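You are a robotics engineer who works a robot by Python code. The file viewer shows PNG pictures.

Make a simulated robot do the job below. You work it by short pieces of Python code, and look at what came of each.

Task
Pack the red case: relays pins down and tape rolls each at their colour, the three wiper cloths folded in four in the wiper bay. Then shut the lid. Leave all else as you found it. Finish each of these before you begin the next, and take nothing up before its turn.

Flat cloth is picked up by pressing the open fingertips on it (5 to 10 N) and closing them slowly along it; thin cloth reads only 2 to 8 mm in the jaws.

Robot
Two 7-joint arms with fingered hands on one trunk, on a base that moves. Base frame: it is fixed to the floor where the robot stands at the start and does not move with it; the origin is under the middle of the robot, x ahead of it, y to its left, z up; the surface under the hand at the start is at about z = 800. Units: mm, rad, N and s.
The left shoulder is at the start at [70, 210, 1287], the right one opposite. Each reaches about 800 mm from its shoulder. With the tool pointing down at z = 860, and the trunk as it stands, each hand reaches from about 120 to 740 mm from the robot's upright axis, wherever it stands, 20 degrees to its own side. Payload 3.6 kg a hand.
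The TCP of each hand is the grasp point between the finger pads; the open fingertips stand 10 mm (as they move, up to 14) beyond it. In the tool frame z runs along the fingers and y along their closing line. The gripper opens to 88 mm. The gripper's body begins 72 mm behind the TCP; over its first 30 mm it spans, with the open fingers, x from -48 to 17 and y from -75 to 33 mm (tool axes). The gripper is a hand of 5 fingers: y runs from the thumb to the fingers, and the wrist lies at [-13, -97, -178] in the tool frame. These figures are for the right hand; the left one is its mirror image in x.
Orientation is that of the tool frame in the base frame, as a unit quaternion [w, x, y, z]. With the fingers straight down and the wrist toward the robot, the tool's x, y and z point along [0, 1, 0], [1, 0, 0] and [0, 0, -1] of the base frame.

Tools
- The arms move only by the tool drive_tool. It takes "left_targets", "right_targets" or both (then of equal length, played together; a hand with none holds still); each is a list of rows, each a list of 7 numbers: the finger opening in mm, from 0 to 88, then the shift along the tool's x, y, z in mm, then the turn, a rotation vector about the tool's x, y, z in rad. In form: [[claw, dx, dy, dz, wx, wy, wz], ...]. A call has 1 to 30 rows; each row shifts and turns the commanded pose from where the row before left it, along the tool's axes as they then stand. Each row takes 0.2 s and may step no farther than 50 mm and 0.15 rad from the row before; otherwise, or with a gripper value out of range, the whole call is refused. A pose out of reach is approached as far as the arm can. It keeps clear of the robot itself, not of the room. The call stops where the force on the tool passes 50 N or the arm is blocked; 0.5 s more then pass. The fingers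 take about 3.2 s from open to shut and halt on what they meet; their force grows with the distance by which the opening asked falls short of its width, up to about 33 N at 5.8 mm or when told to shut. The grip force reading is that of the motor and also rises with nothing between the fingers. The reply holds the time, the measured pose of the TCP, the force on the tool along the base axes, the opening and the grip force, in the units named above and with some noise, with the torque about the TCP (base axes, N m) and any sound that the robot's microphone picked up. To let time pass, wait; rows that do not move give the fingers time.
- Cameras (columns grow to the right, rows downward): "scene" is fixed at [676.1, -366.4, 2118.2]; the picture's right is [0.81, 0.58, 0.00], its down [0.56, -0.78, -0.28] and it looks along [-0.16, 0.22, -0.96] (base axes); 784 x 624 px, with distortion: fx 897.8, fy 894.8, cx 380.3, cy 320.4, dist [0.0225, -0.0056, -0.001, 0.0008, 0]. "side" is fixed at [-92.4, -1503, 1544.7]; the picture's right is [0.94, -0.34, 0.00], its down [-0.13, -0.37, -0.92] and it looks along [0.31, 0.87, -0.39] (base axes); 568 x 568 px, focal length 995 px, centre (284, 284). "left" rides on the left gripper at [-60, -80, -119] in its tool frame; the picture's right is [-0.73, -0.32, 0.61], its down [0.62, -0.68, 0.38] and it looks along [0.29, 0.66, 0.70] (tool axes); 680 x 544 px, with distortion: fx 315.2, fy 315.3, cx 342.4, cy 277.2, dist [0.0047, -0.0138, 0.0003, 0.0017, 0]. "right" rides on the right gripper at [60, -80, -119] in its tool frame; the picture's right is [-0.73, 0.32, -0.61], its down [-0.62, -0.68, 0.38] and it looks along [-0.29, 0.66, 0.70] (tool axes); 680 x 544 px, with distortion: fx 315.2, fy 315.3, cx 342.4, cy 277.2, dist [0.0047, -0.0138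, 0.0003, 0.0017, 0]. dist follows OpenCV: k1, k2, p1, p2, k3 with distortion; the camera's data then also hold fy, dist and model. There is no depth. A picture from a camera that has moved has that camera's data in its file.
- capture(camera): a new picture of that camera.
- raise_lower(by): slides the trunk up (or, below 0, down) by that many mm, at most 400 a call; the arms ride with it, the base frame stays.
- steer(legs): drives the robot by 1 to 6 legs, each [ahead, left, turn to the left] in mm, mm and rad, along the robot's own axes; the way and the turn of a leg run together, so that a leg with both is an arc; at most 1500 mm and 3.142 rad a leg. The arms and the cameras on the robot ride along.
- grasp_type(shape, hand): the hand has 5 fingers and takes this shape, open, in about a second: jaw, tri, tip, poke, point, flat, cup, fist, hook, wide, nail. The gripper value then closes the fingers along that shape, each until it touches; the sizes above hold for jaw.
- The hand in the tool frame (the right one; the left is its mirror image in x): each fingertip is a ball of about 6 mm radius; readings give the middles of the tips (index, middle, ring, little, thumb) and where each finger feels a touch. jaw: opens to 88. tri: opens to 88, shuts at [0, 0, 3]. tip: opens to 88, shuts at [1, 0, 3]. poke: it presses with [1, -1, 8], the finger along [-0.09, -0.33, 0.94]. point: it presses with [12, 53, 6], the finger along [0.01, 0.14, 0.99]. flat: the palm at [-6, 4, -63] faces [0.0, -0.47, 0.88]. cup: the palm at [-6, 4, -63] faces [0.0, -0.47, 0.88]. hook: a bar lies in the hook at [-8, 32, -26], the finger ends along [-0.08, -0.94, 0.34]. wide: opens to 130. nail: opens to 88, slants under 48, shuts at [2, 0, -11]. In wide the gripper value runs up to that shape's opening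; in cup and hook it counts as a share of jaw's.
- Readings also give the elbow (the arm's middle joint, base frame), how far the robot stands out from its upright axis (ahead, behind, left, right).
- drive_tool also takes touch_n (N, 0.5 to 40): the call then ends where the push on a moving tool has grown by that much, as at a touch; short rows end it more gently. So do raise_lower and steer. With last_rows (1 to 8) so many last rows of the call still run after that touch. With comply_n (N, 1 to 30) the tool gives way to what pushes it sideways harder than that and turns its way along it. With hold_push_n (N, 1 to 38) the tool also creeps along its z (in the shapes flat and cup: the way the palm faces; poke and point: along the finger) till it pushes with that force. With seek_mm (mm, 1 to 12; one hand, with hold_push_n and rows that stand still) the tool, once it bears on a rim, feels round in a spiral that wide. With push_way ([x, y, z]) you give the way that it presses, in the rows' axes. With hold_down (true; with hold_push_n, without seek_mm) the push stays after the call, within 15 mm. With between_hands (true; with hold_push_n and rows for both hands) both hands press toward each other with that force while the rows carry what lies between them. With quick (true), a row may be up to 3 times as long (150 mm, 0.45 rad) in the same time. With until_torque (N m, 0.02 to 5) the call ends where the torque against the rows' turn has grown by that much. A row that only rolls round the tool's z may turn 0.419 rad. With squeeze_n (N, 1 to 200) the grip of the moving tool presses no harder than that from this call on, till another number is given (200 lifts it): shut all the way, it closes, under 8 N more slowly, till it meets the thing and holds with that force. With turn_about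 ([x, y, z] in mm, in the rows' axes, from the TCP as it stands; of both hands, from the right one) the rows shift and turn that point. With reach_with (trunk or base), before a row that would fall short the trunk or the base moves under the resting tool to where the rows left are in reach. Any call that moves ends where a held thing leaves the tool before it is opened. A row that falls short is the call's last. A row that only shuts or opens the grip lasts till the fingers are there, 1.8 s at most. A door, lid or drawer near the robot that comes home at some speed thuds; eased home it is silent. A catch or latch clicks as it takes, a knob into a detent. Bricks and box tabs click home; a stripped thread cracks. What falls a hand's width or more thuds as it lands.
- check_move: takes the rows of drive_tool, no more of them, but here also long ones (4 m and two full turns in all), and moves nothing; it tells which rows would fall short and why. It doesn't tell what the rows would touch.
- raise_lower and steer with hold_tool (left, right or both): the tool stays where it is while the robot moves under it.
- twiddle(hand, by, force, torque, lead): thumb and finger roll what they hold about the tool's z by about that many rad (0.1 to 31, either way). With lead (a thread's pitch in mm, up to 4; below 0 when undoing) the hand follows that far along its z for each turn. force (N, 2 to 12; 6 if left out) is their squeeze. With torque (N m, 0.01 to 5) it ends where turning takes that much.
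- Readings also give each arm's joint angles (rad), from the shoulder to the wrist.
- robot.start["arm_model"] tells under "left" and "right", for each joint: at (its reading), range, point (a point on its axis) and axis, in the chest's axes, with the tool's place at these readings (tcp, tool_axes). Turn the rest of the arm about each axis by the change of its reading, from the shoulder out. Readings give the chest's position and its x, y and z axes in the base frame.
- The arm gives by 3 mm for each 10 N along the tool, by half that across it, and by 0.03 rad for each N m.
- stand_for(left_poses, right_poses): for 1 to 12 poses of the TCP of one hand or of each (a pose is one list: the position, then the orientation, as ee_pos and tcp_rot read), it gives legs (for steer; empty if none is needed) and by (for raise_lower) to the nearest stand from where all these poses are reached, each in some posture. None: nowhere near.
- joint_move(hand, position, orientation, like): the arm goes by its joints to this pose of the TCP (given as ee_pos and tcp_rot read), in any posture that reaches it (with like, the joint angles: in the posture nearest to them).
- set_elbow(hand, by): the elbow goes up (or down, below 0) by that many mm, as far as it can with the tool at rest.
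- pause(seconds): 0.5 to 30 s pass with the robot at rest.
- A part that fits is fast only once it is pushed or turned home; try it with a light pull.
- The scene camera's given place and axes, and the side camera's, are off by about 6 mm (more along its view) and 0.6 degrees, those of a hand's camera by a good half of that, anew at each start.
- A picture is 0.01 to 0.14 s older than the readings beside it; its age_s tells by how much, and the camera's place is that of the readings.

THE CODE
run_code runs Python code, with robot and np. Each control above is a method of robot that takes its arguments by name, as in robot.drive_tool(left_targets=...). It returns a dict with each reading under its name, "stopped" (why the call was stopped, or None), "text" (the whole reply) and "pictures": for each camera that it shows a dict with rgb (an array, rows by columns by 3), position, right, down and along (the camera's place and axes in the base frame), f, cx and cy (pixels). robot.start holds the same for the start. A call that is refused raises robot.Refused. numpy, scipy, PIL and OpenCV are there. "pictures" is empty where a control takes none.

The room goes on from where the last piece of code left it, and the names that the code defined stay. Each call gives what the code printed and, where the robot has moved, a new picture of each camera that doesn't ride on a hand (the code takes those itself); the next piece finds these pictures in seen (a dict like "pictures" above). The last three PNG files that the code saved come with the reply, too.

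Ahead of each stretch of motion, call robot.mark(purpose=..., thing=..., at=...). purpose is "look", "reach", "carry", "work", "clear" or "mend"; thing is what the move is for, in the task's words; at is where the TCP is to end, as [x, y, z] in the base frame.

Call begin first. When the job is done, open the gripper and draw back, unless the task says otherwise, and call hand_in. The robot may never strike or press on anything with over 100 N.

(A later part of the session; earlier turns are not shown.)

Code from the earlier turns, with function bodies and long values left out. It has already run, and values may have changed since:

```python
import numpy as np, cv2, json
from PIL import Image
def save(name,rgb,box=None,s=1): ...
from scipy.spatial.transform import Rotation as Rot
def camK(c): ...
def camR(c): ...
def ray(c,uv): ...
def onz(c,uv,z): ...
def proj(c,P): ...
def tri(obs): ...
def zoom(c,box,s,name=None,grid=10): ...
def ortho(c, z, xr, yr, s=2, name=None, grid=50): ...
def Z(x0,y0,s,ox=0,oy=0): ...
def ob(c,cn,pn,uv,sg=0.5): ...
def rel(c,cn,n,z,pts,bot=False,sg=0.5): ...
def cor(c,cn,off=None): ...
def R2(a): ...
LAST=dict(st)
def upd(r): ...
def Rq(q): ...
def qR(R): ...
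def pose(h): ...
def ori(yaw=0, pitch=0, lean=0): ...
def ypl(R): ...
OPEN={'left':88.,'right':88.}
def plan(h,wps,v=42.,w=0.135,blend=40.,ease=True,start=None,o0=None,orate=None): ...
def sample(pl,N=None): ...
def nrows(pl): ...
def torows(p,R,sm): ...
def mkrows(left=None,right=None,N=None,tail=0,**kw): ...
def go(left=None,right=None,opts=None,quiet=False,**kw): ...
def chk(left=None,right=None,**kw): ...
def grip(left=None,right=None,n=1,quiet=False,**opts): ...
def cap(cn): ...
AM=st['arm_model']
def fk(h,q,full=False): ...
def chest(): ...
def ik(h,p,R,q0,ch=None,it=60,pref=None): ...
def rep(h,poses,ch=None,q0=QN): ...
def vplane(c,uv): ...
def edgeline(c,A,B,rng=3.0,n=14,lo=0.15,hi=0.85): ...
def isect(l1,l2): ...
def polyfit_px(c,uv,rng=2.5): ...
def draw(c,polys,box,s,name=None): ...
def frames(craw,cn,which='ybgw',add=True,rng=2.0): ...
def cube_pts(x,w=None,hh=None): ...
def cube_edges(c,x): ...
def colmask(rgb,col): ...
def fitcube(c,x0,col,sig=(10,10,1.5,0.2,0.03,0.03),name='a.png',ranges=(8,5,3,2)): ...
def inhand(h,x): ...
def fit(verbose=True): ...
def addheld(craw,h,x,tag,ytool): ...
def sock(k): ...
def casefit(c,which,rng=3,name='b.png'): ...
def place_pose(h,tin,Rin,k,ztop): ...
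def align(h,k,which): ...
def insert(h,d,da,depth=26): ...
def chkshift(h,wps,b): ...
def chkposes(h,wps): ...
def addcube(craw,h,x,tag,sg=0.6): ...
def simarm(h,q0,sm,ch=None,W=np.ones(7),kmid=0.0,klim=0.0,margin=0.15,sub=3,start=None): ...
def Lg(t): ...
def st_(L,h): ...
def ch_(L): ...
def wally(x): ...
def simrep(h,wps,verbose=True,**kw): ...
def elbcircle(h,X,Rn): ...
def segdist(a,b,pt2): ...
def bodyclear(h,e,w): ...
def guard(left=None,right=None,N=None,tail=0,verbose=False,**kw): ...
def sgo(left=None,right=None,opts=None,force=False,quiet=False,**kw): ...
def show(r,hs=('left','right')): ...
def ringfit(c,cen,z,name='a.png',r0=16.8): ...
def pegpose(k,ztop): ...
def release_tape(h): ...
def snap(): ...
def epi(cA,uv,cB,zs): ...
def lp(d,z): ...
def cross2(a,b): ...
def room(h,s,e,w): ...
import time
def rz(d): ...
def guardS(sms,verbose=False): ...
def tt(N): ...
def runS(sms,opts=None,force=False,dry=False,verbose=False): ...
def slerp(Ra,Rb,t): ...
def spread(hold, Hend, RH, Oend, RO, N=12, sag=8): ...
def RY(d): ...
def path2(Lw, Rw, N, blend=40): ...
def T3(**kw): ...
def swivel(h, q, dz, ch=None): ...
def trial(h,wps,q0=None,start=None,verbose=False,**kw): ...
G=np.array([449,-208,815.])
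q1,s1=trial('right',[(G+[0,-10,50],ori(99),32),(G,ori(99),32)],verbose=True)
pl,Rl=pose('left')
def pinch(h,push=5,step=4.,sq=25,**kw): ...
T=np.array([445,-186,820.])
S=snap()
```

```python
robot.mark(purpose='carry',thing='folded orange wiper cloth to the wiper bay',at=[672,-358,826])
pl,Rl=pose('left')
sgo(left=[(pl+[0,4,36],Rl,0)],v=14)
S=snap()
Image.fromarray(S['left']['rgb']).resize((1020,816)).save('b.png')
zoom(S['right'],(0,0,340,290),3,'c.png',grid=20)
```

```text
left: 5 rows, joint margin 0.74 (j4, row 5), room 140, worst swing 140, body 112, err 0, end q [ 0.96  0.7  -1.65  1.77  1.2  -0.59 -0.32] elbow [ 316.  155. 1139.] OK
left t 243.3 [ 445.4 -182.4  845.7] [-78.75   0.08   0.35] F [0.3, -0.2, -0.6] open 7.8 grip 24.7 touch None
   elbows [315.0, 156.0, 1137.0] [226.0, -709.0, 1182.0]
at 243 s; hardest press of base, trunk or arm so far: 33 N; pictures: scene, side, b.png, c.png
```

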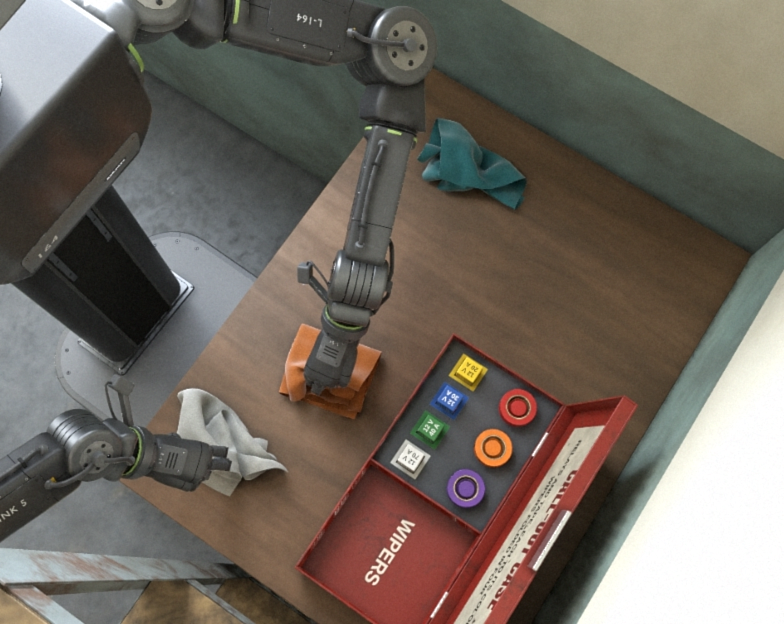

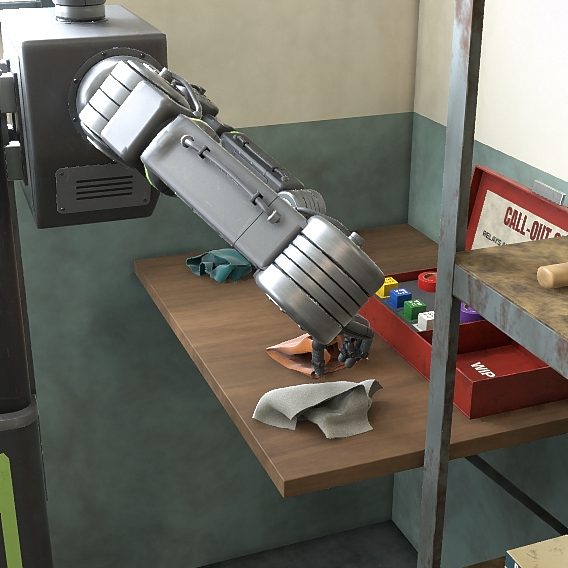

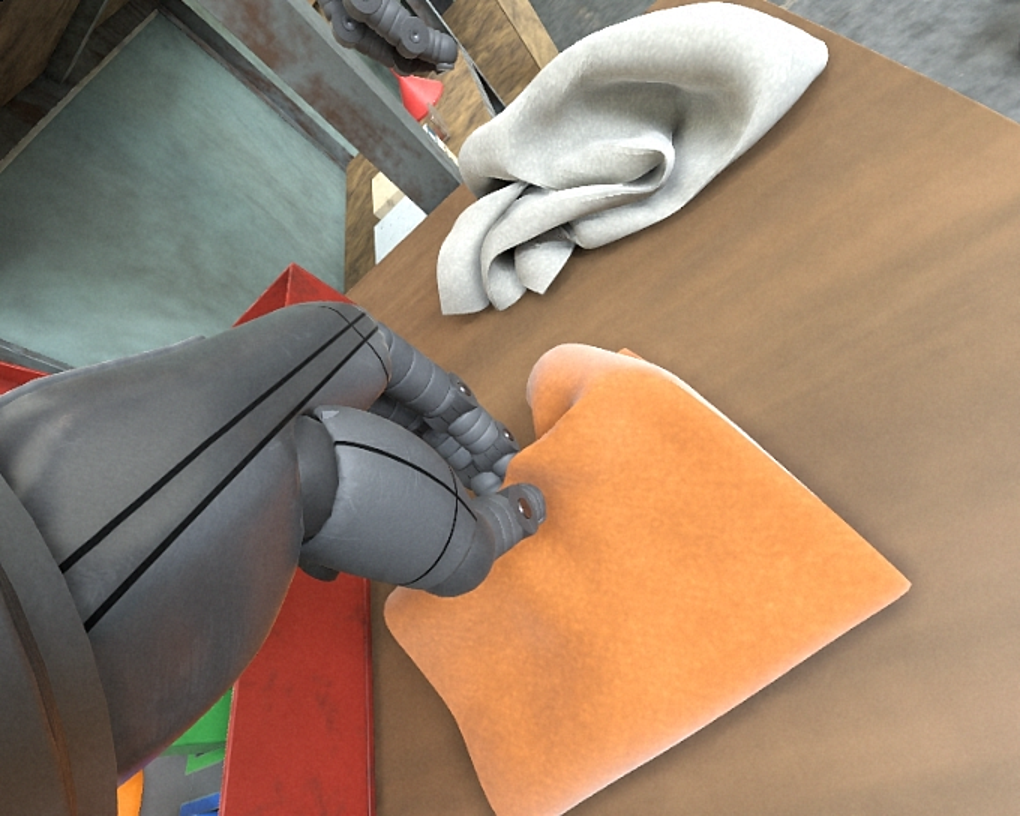

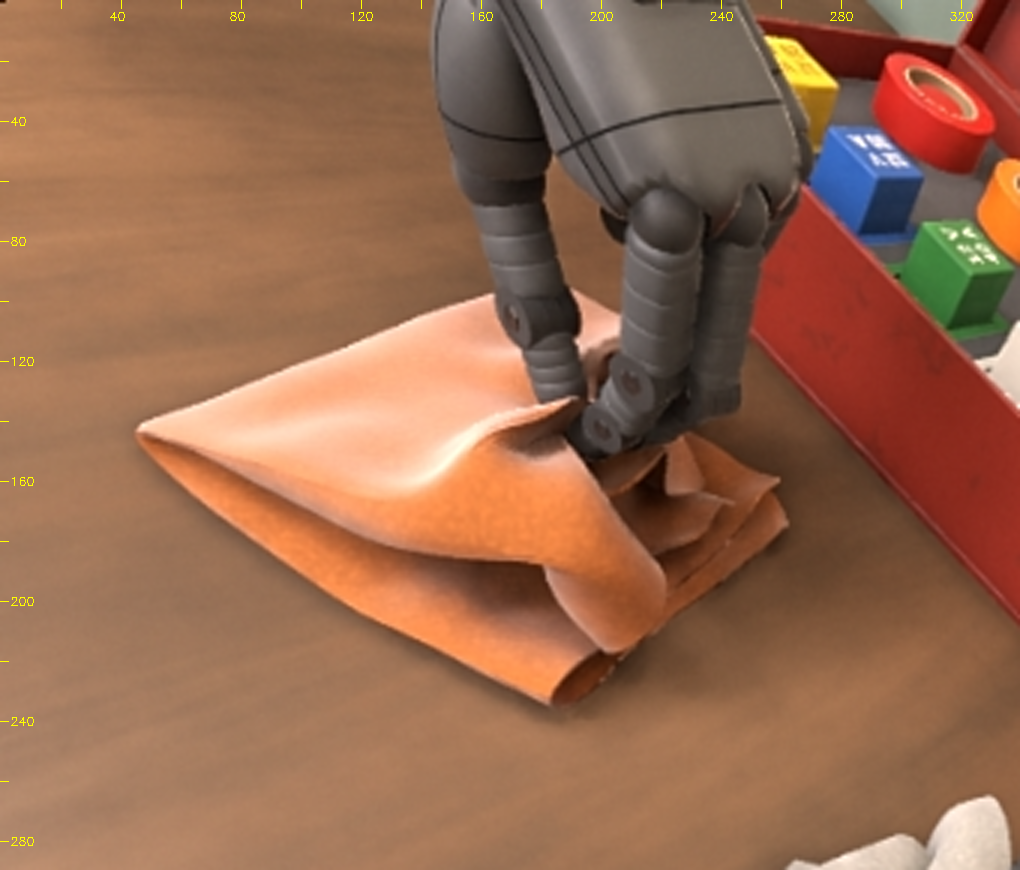

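```python
ortho(S['scene'],805,(330,560),(-300,-60),4,'a.png',grid=20)
ortho(S['right'],805,(330,560),(-300,-60),4,'b.png',grid=20)
```

```text
at 243 s; hardest press of base, trunk or arm so far: 33 N; pictures: a.png, b.png
```

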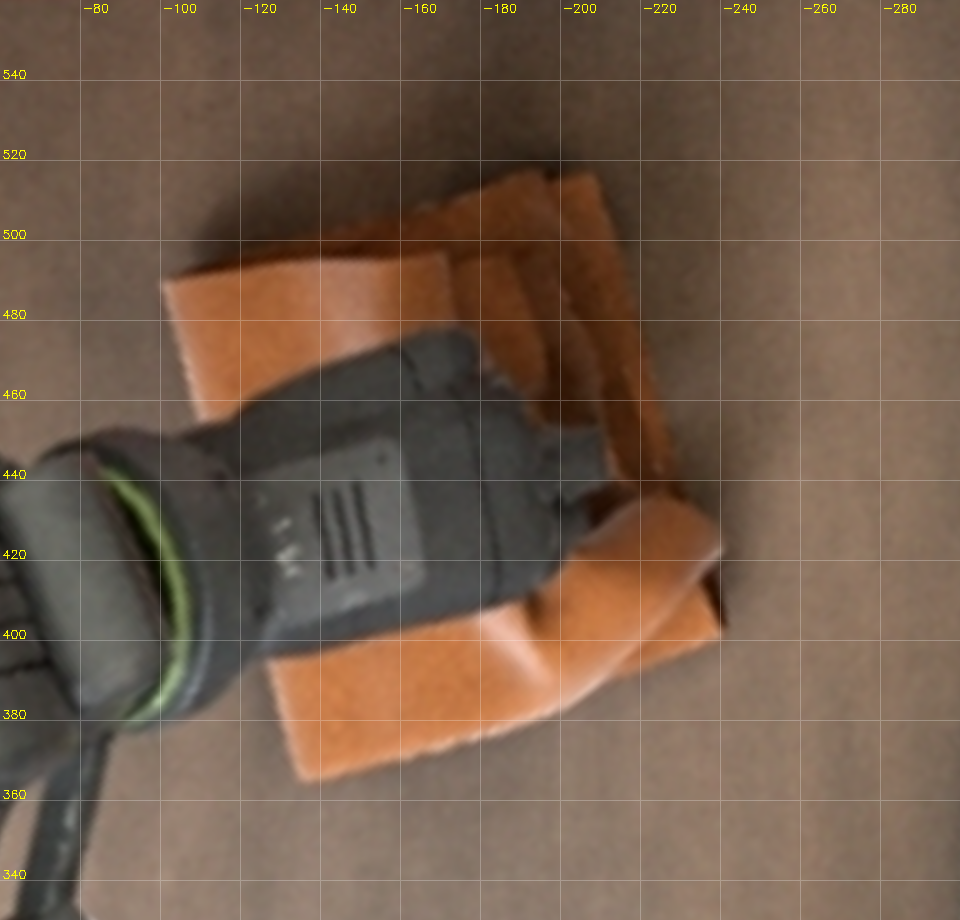

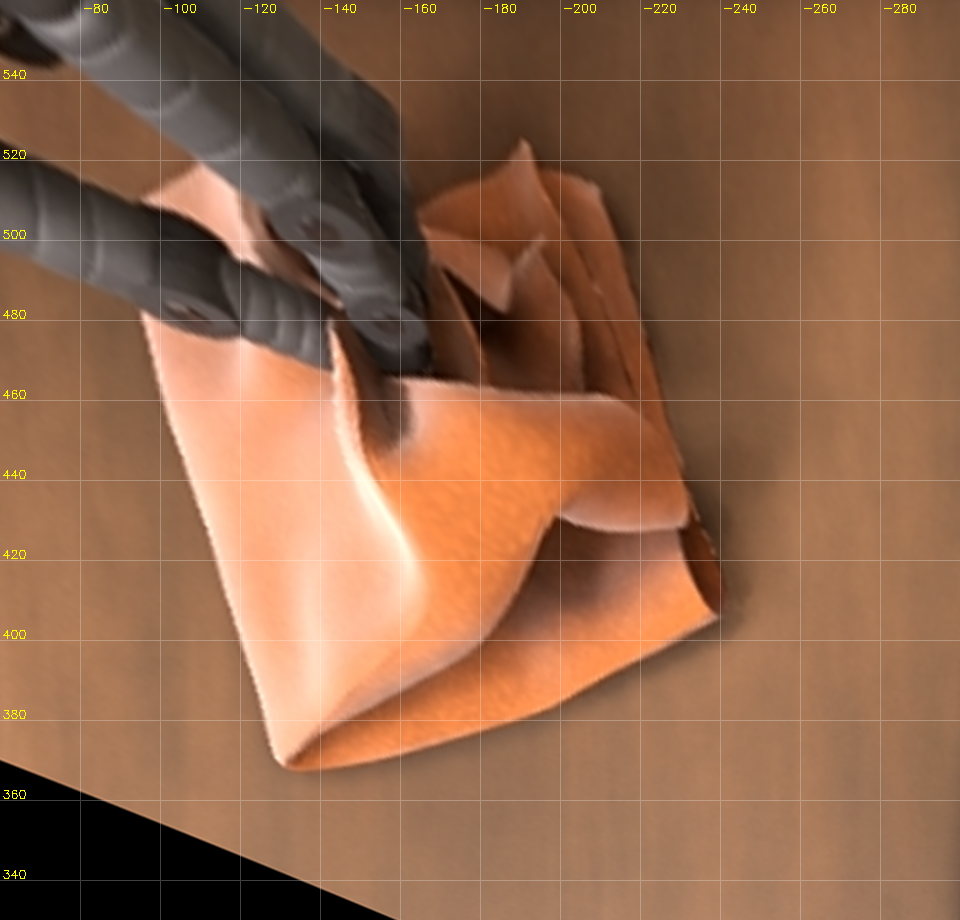

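```python
robot.mark(purpose='mend',thing='folded orange wiper cloth (only its top half was in the pinch: set back, take the folded edge)',at=[428,-128,850])
sgo(left=[((447,-181,815),ori(-75),0)],v=14)
grip(left=44,n=1)
pl,Rl=pose('left')
sgo(left=[(pl+[0,2,30],Rl,44),((428,-122,850),ori(-75,5),36)],v=25,blend=20)
S=snap()
ortho(S['scene'],808,(330,560),(-300,-60),4,'a.png',grid=20)
Image.fromarray(S['left']['rgb']).resize((1020,816)).save('b.png')
zoom(S['right'],(0,0,340,290),3,'c.png',grid=20)
```

```text
left: 4 rows, joint margin 0.76 (j4, row 1), room 141, worst swing 141, body 113, err 0, end q [ 0.89  0.67 -1.64  1.69  1.1  -0.54 -0.26] elbow [ 310.  148. 1121.] OK
left t 244.6 [ 446.6 -181.7  816.4] [-75.52   0.27  -0.31] F [-0.2, -1.3, 3.7] open 7.8 grip 25.1 touch None
   elbows [308.0, 150.0, 1120.9] [226.0, -709.0, 1182.0]
left t 246.0 [ 446.5 -180.9  814.9] [-75.52   0.26  -0.2 ] F [0.6, 0.3, 0.4] open 44.0 grip 0.0 touch None
left: 5 rows, joint margin 0.64 (j4, row 5), room 86, worst swing 86, body 116, err 0, end q [ 0.91  0.93 -1.65  1.87  1.3  -0.44 -0.47] elbow [ 272.  207. 1156.] OK
left t 247.5 [ 428.5 -122.1  850.7] [-74.93   4.49   0.13] F [-0.3, -0.2, 0.3] open 35.8 grip 0.1 touch None
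   elbows [271.0, 208.0, 1156.0] [226.0, -709.0, 1182.0]
at 247 s; hardest press of base, trunk or arm so far: 33 N; pictures: scene, side, a.png, b.png, c.png
```

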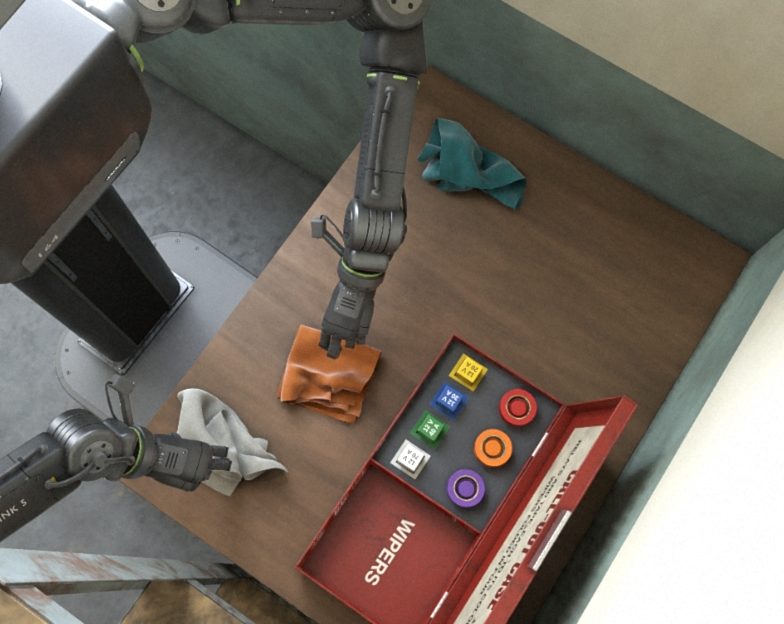

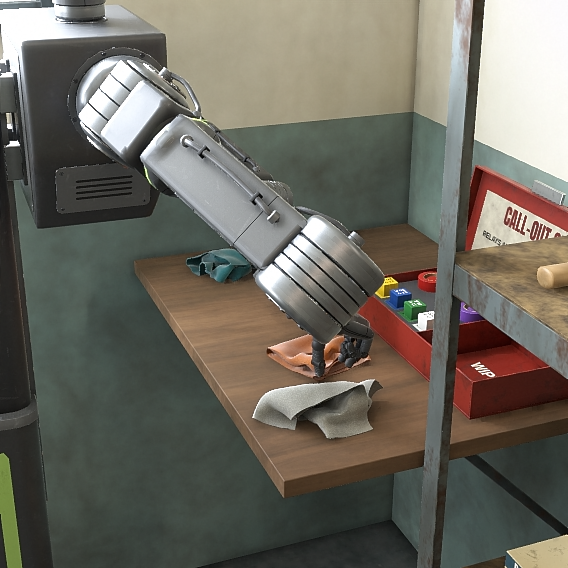

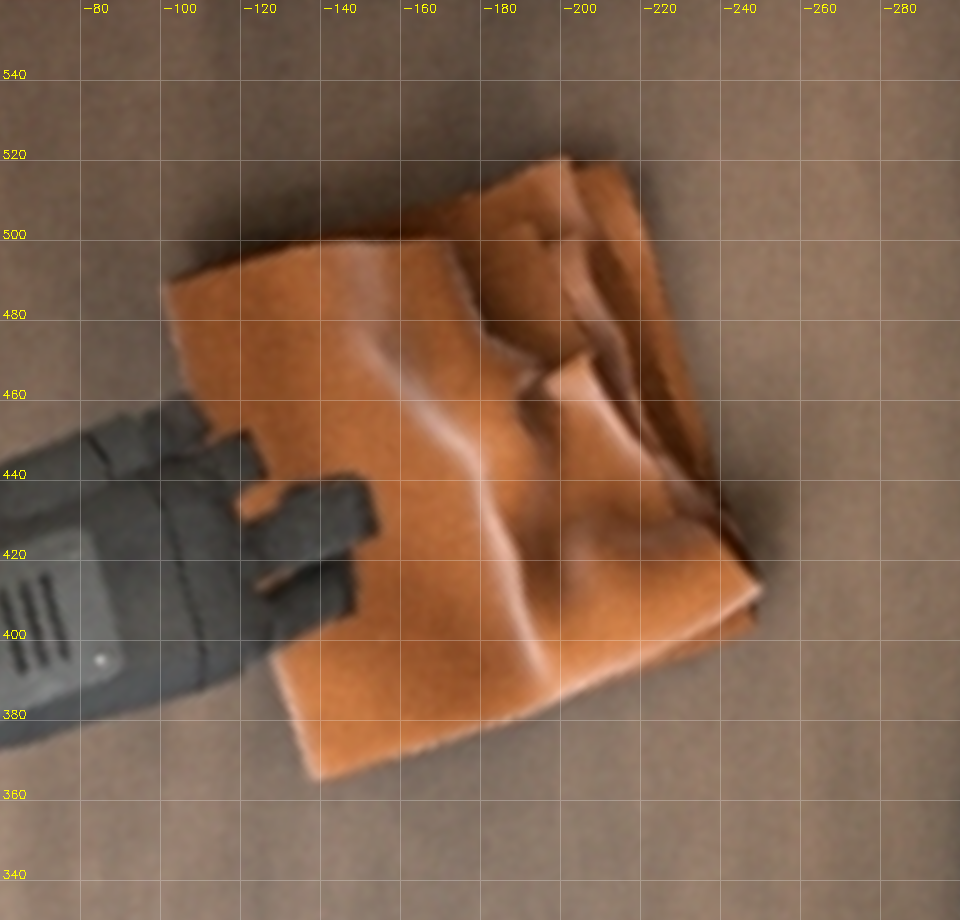

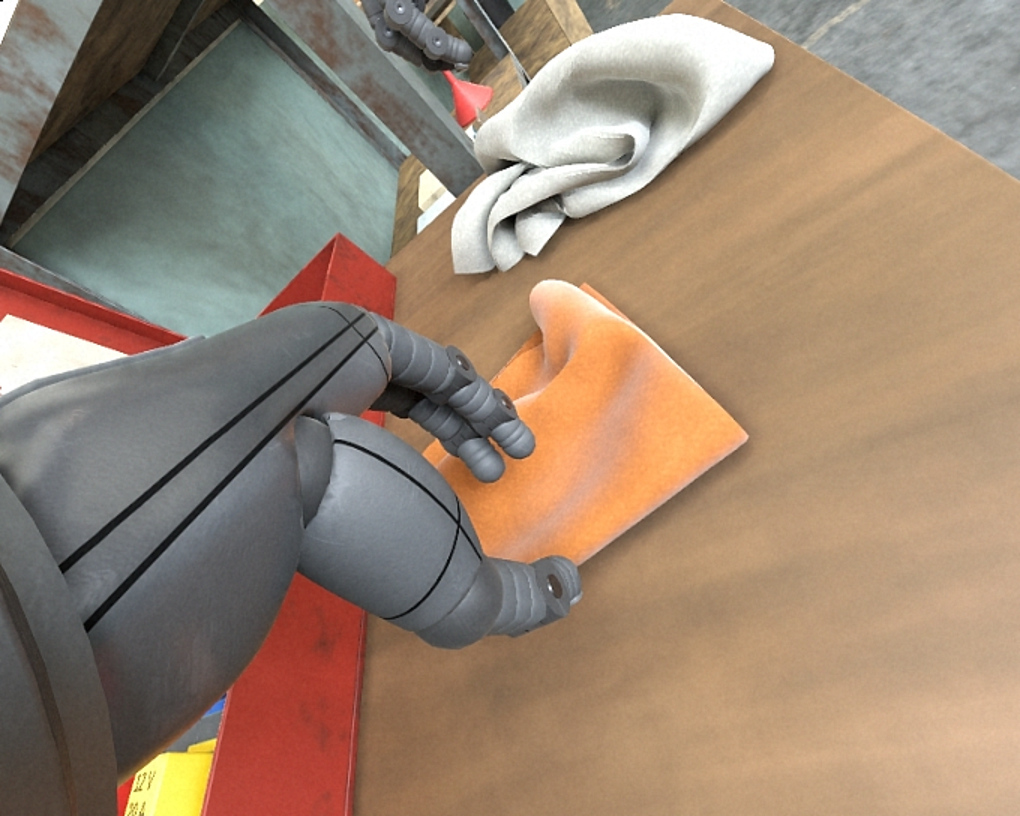

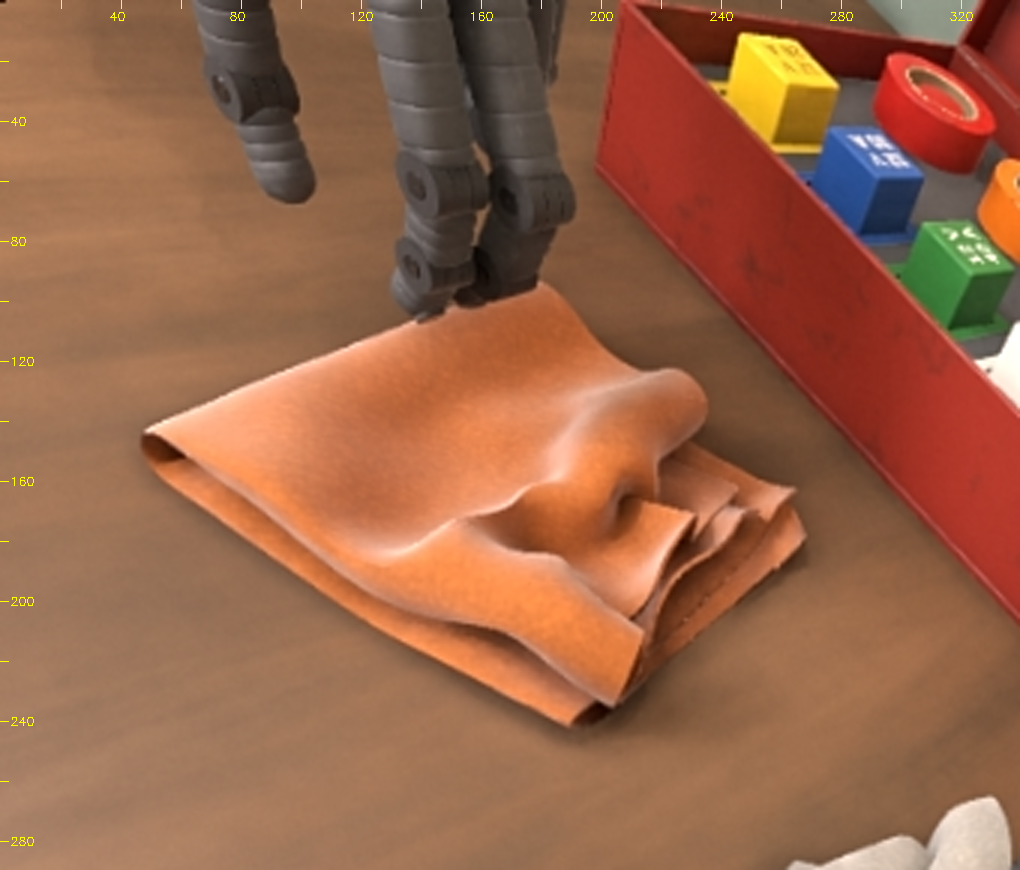

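```python
def pinch_shift(h,shift,push=6,step=4.5,sq=25,final=8):
    # close while the hand shifts along tool y by `shift` (>0: the fingers stay, the thumb travels)
    o0=OPEN[h];done=0.
    for k in range(4):
        o=OPEN[h];n=max(1,int(np.ceil(o/step)));os_=np.linspace(o,0,n+1)[1:];rows=[];d=done
        for x in os_:
            w=shift*min(1,(o0-x)/(o0-final));rows.append([float(x),0,float(w-d),0,0,0,0]);d=w
        rows+=[[0,0,0,0,0,0,0]]*3
        p0,R0_=pose(h)
        r=upd(robot.drive_tool(**{h+'_targets':rows},squeeze_n=sq,hold_push_n=push));show(r,[h])
        if r.get('stopped') and 'held thing left' in r['stopped']:
            OPEN[h]=float(LAST[h+'_opening']);done+=R0_.inv().apply(pose(h)[0]-p0)[1];continue
        OPEN[h]=0;break
    if r.get('stopped'): raise RuntimeError('pinch stopped')
    return r
T=np.array([431.4,-135.5,818.])
robot.mark(purpose='reach',thing='folded edge of the orange wiper cloth',at=[431,-136,812])
sgo(left=[(T+[0,0,14],ori(-73.5,5),38),(T,ori(-73.5,5),38)],v=14,blend=8)
grip(left=38,n=5,hold_push_n=6)
S=snap();zoom(S['left'],(250,200,600,520),3,'a.png',grid=20)
pinch_shift('left',14)
S=snap()
Image.fromarray(S['left']['rgb']).resize((1020,816)).save('b.png')
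zoom(S['right'],(0,0,340,290),3,'c.png',grid=20)
```

```text
left: 5 rows, joint margin 0.65 (j4, row 1), room 90, worst swing 90, body 129, err 0, end q [ 0.85  0.85 -1.65  1.77  1.24 -0.39 -0.43] elbow [ 278.  190. 1134.] OK
left t 248.8 [ 431.  -135.   818.1] [-73.42   5.35  -0.15] F [0.4, 0.8, -0.1] open 37.8 grip 0.0 touch None
   elbows [278.0, 192.0, 1137.0] [226.0, -709.0, 1182.0]
left t 250.1 [ 431.4 -136.3  812.1] [-73.55   5.23  -0.17] F [-1.1, 0.9, 9.5] open 38.6 grip 0.1 touch [None, None, None, None, [-3.1, -28.2, 9.9]]
left t 252.7 [ 435.  -149.8  811.5] [-73.55   5.46  -0.14] F [4.4, -9.6, 0.0] open 9.0 grip 25.3 touch None
at 253 s; hardest press of base, trunk or arm so far: 33 N; pictures: scene, side, a.png, b.png, c.png
```

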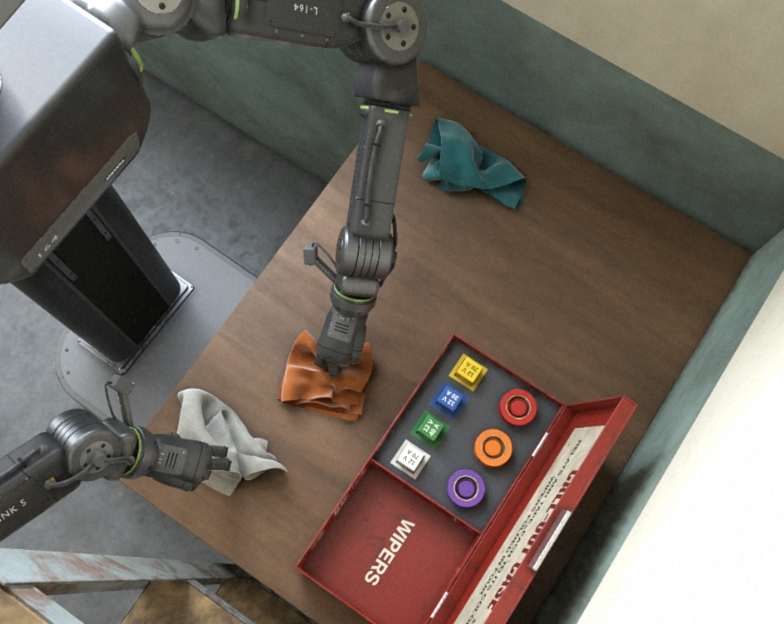

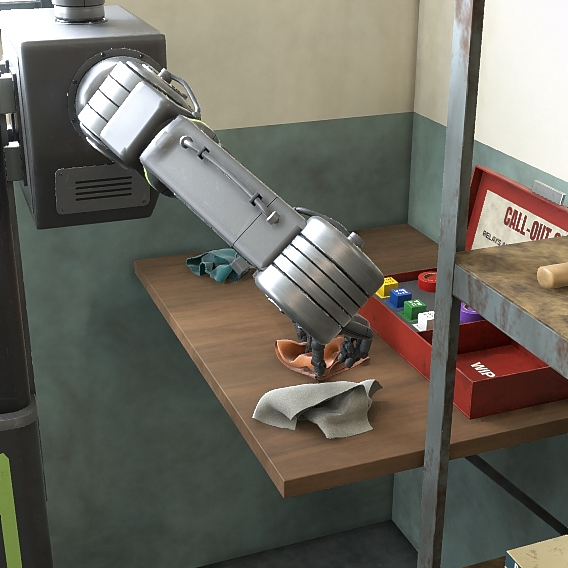

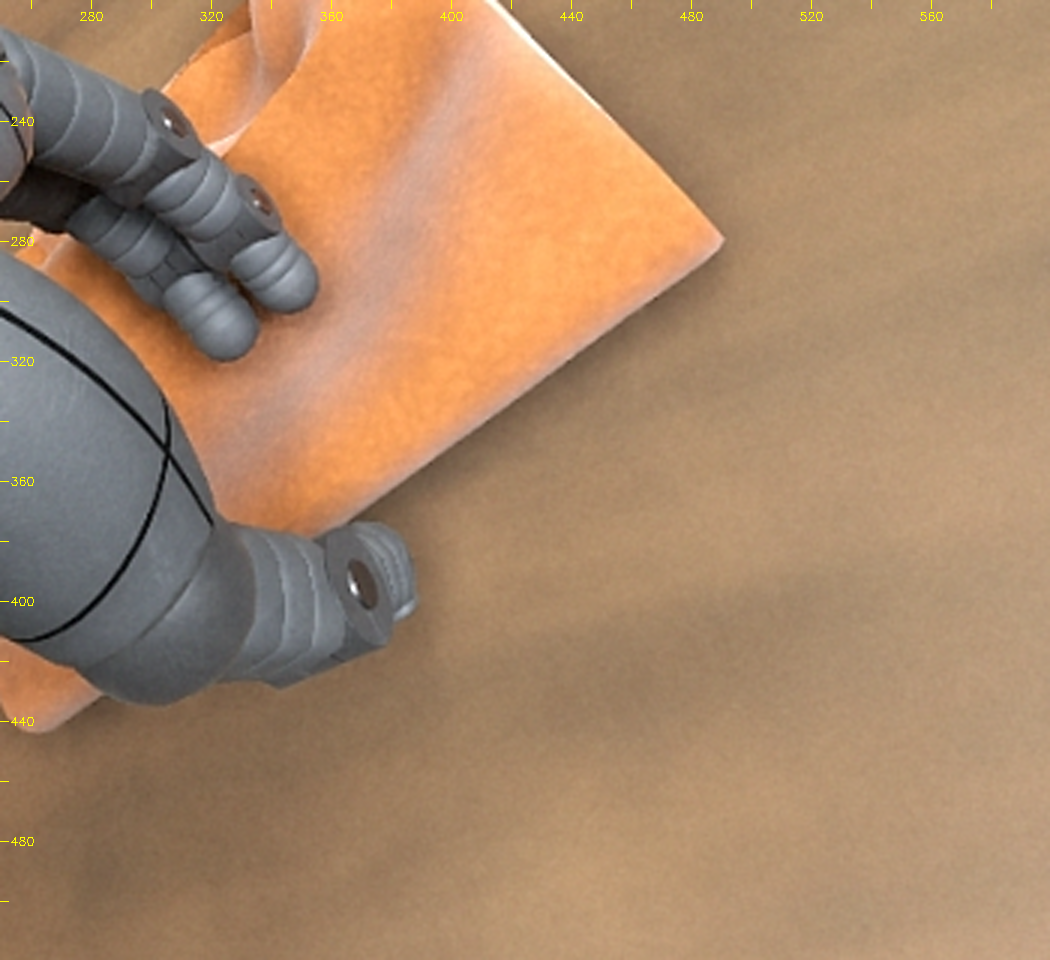

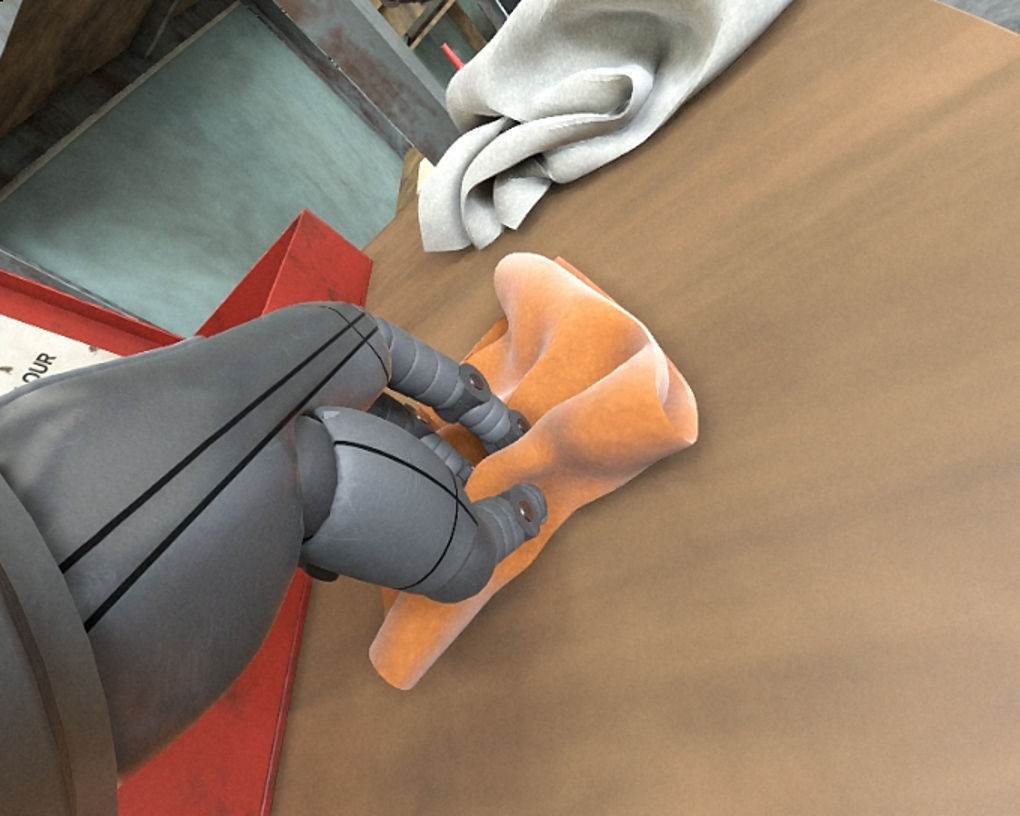

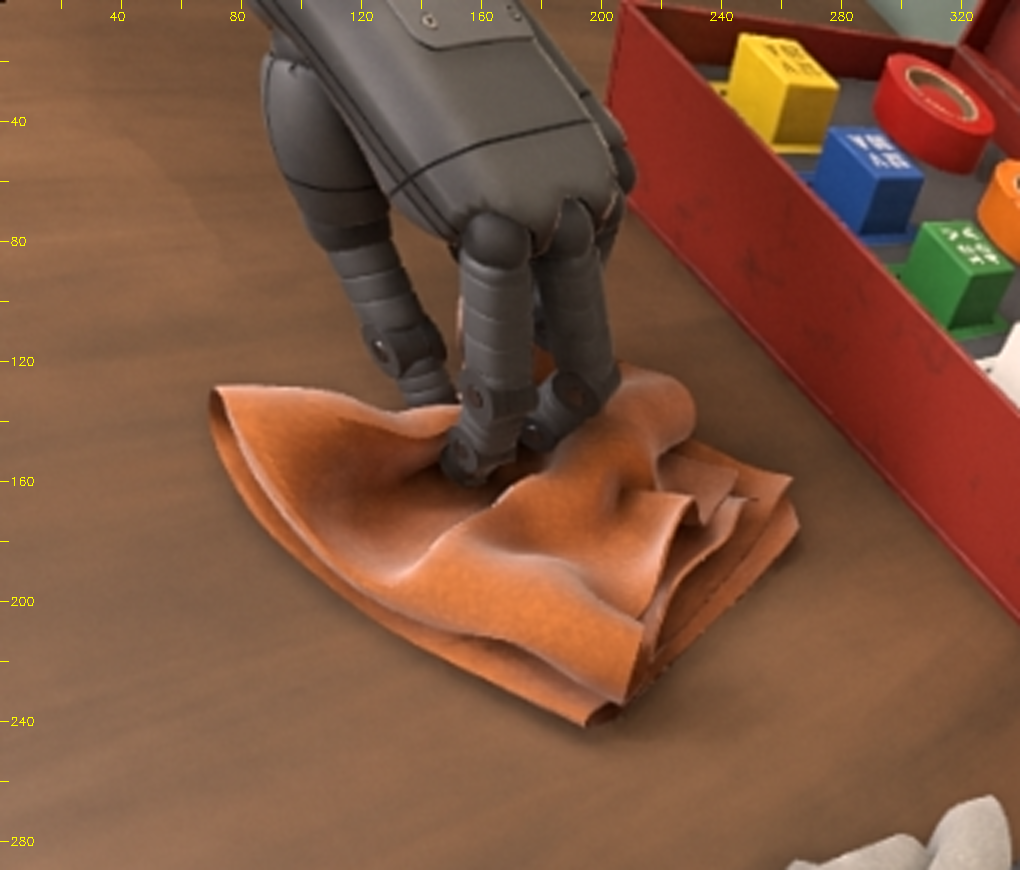

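```python
robot.mark(purpose='carry',thing='folded orange wiper cloth to the wiper bay',at=[664,-300,824])
sgo(left=[((439,-160,860),ori(-75,8),0),((470,-195,975),ori(-80,15),0)],v=30,blend=25)
time.sleep(0.5)
S=snap()
Image.fromarray(S['left']['rgb']).resize((1020,816)).save('b.png')
Image.fromarray(S['right']['rgb']).resize((1020,816)).save('c.png')
zoom(S['side'],(260,220,420,400),5,'a.png')
```

```text
left: 8 rows, joint margin 0.57 (j4, row 8), room 103, worst swing 103, body 127, err 0, end q [ 1.1   0.85 -1.53  1.94  1.58 -0.55 -0.54] elbow [ 311.  190. 1184.] OK
left t 255.2 [ 470.5 -195.6  972.9] [-79.61  14.55  -0.18] F [-0.2, 0.7, 0.3] open 2.2 grip 24.8 touch None
   elbows [311.0, 190.0, 1183.0] [226.0, -710.0, 1181.0]
at 257 s; hardest press of base, trunk or arm so far: 33 N; pictures: scene, side, b.png, c.png, a.png
```

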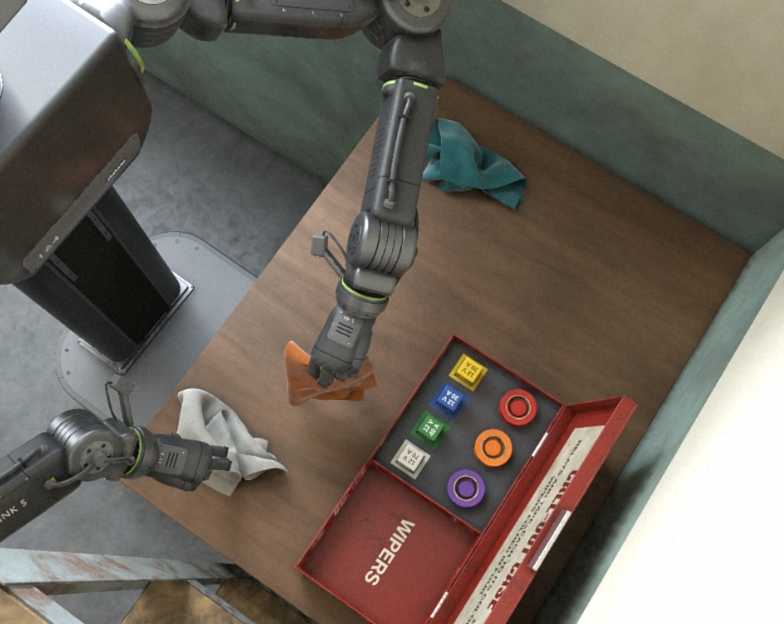

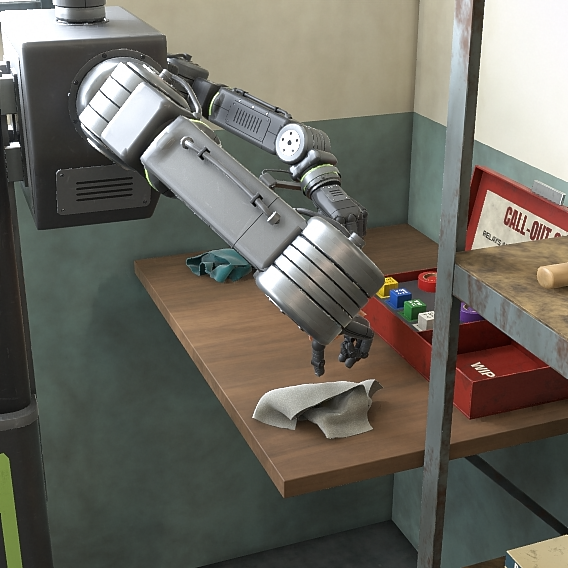

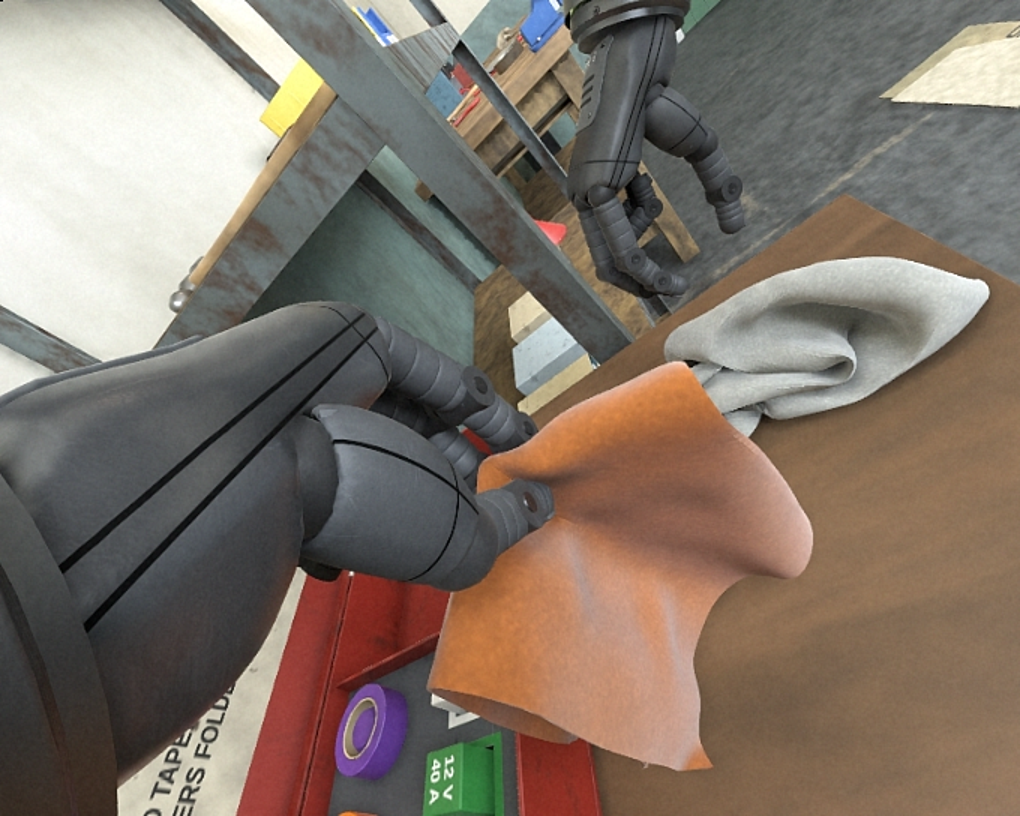

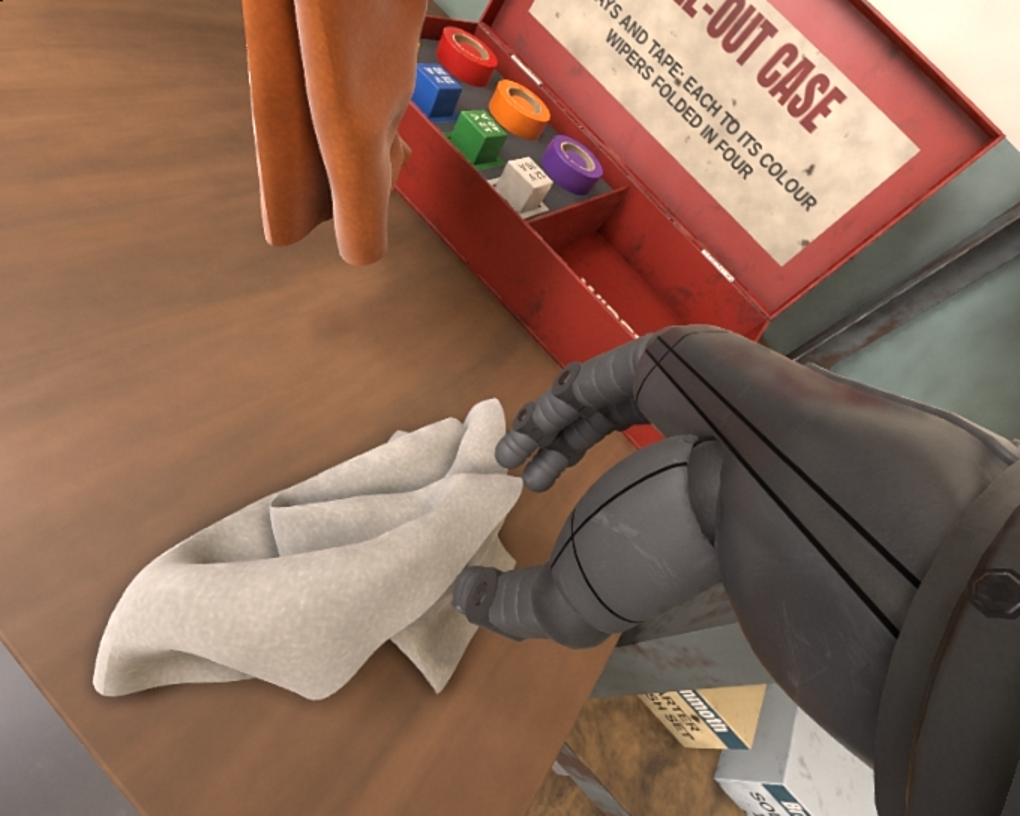

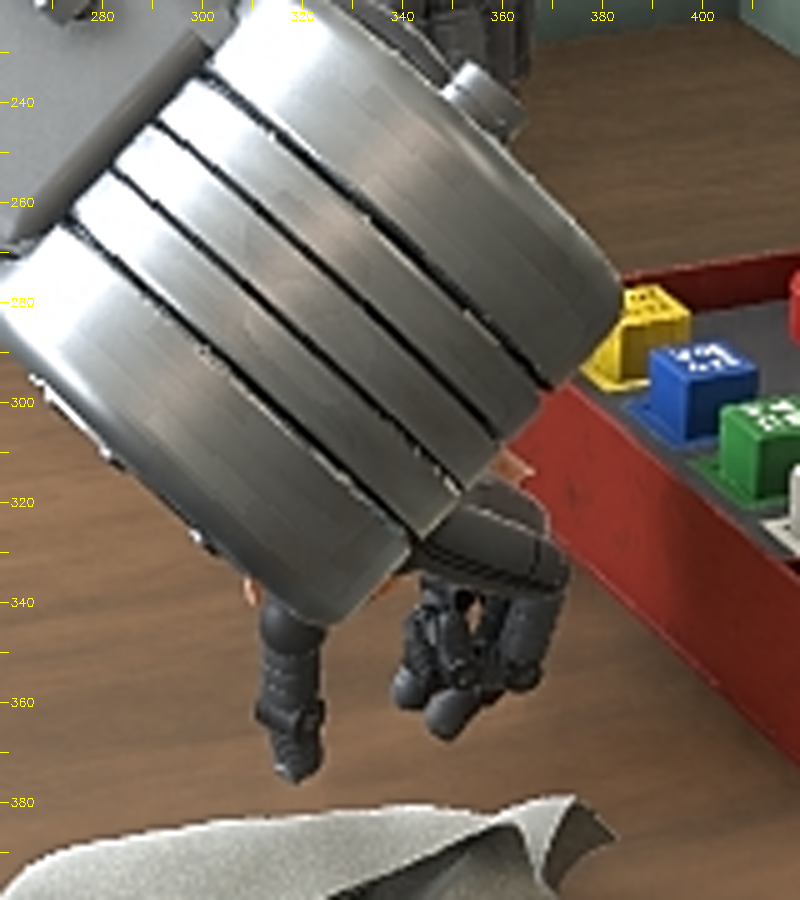

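```python
zoom(S['scene'],(270,325,390,420),9,'a.png')
zoom(S['right'],(140,0,300,200),5,'b.png',grid=20)
zoom(S['left'],(260,220,560,540),3.3,'c.png',grid=20)
print(epi(S['left'],(457,242),S['scene'],[950,960,970,980]))
print(epi(S['left'],(286,460),S['scene'],[940,950,960,970,980]))
print(epi(S['left'],(474,512),S['scene'],[850,860,870,880]))
print(epi(S['right'],(187,162),S['left'],[850,860,870,880]))
print(epi(S['right'],(240,176),S['scene'],[850,860,870,880]))
```

```text
{950: (array([ 413., -235.,  950.]), array([276., 372.])), 960: (array([ 411., -224.,  960.]), array([280., 363.])), 970: (array([ 410., -212.,  970.]), array([283., 354.])), 980: (array([ 408., -200.,  980.]), array([287., 344.]))}
{940: (array([ 546., -168.,  940.]), array([386., 390.])), 950: (array([ 534., -163.,  950.]), array([381., 381.])), 960: (array([ 522., -158.,  960.]), array([376., 371.])), 970: (array([ 509., -152.,  970.]), array([371., 361.])), 980: (array([ 497., -147.,  980.]), array([365., 351.]))}
{850: (array([ 486., -146.,  850.]), array([361., 367.])), 860: (array([ 482., -144.,  860.]), array([359., 363.])), 870: (array([ 477., -142.,  870.]), array([357., 358.])), 880: (array([ 473., -140.,  880.]), array([356., 354.]))}
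{850: (array([ 422., -213.,  850.]), array([531., 364.])), 860: (array([ 415., -222.,  860.]), array([530., 342.])), 870: (array([ 408., -230.,  870.]), array([529., 319.])), 880: (array([ 401., -239.,  880.]), array([528., 295.]))}
{850: (array([ 450., -236.,  850.]), array([304., 403.])), 860: (array([ 442., -243.,  860.]), array([296., 402.])), 870: (array([ 433., -250.,  870.]), array([287., 401.])), 880: (array([ 425., -258.,  880.]), array([279., 400.]))}
at 257 s; hardest press of base, trunk or arm so far: 33 N; pictures: a.png, b.png, c.png
```

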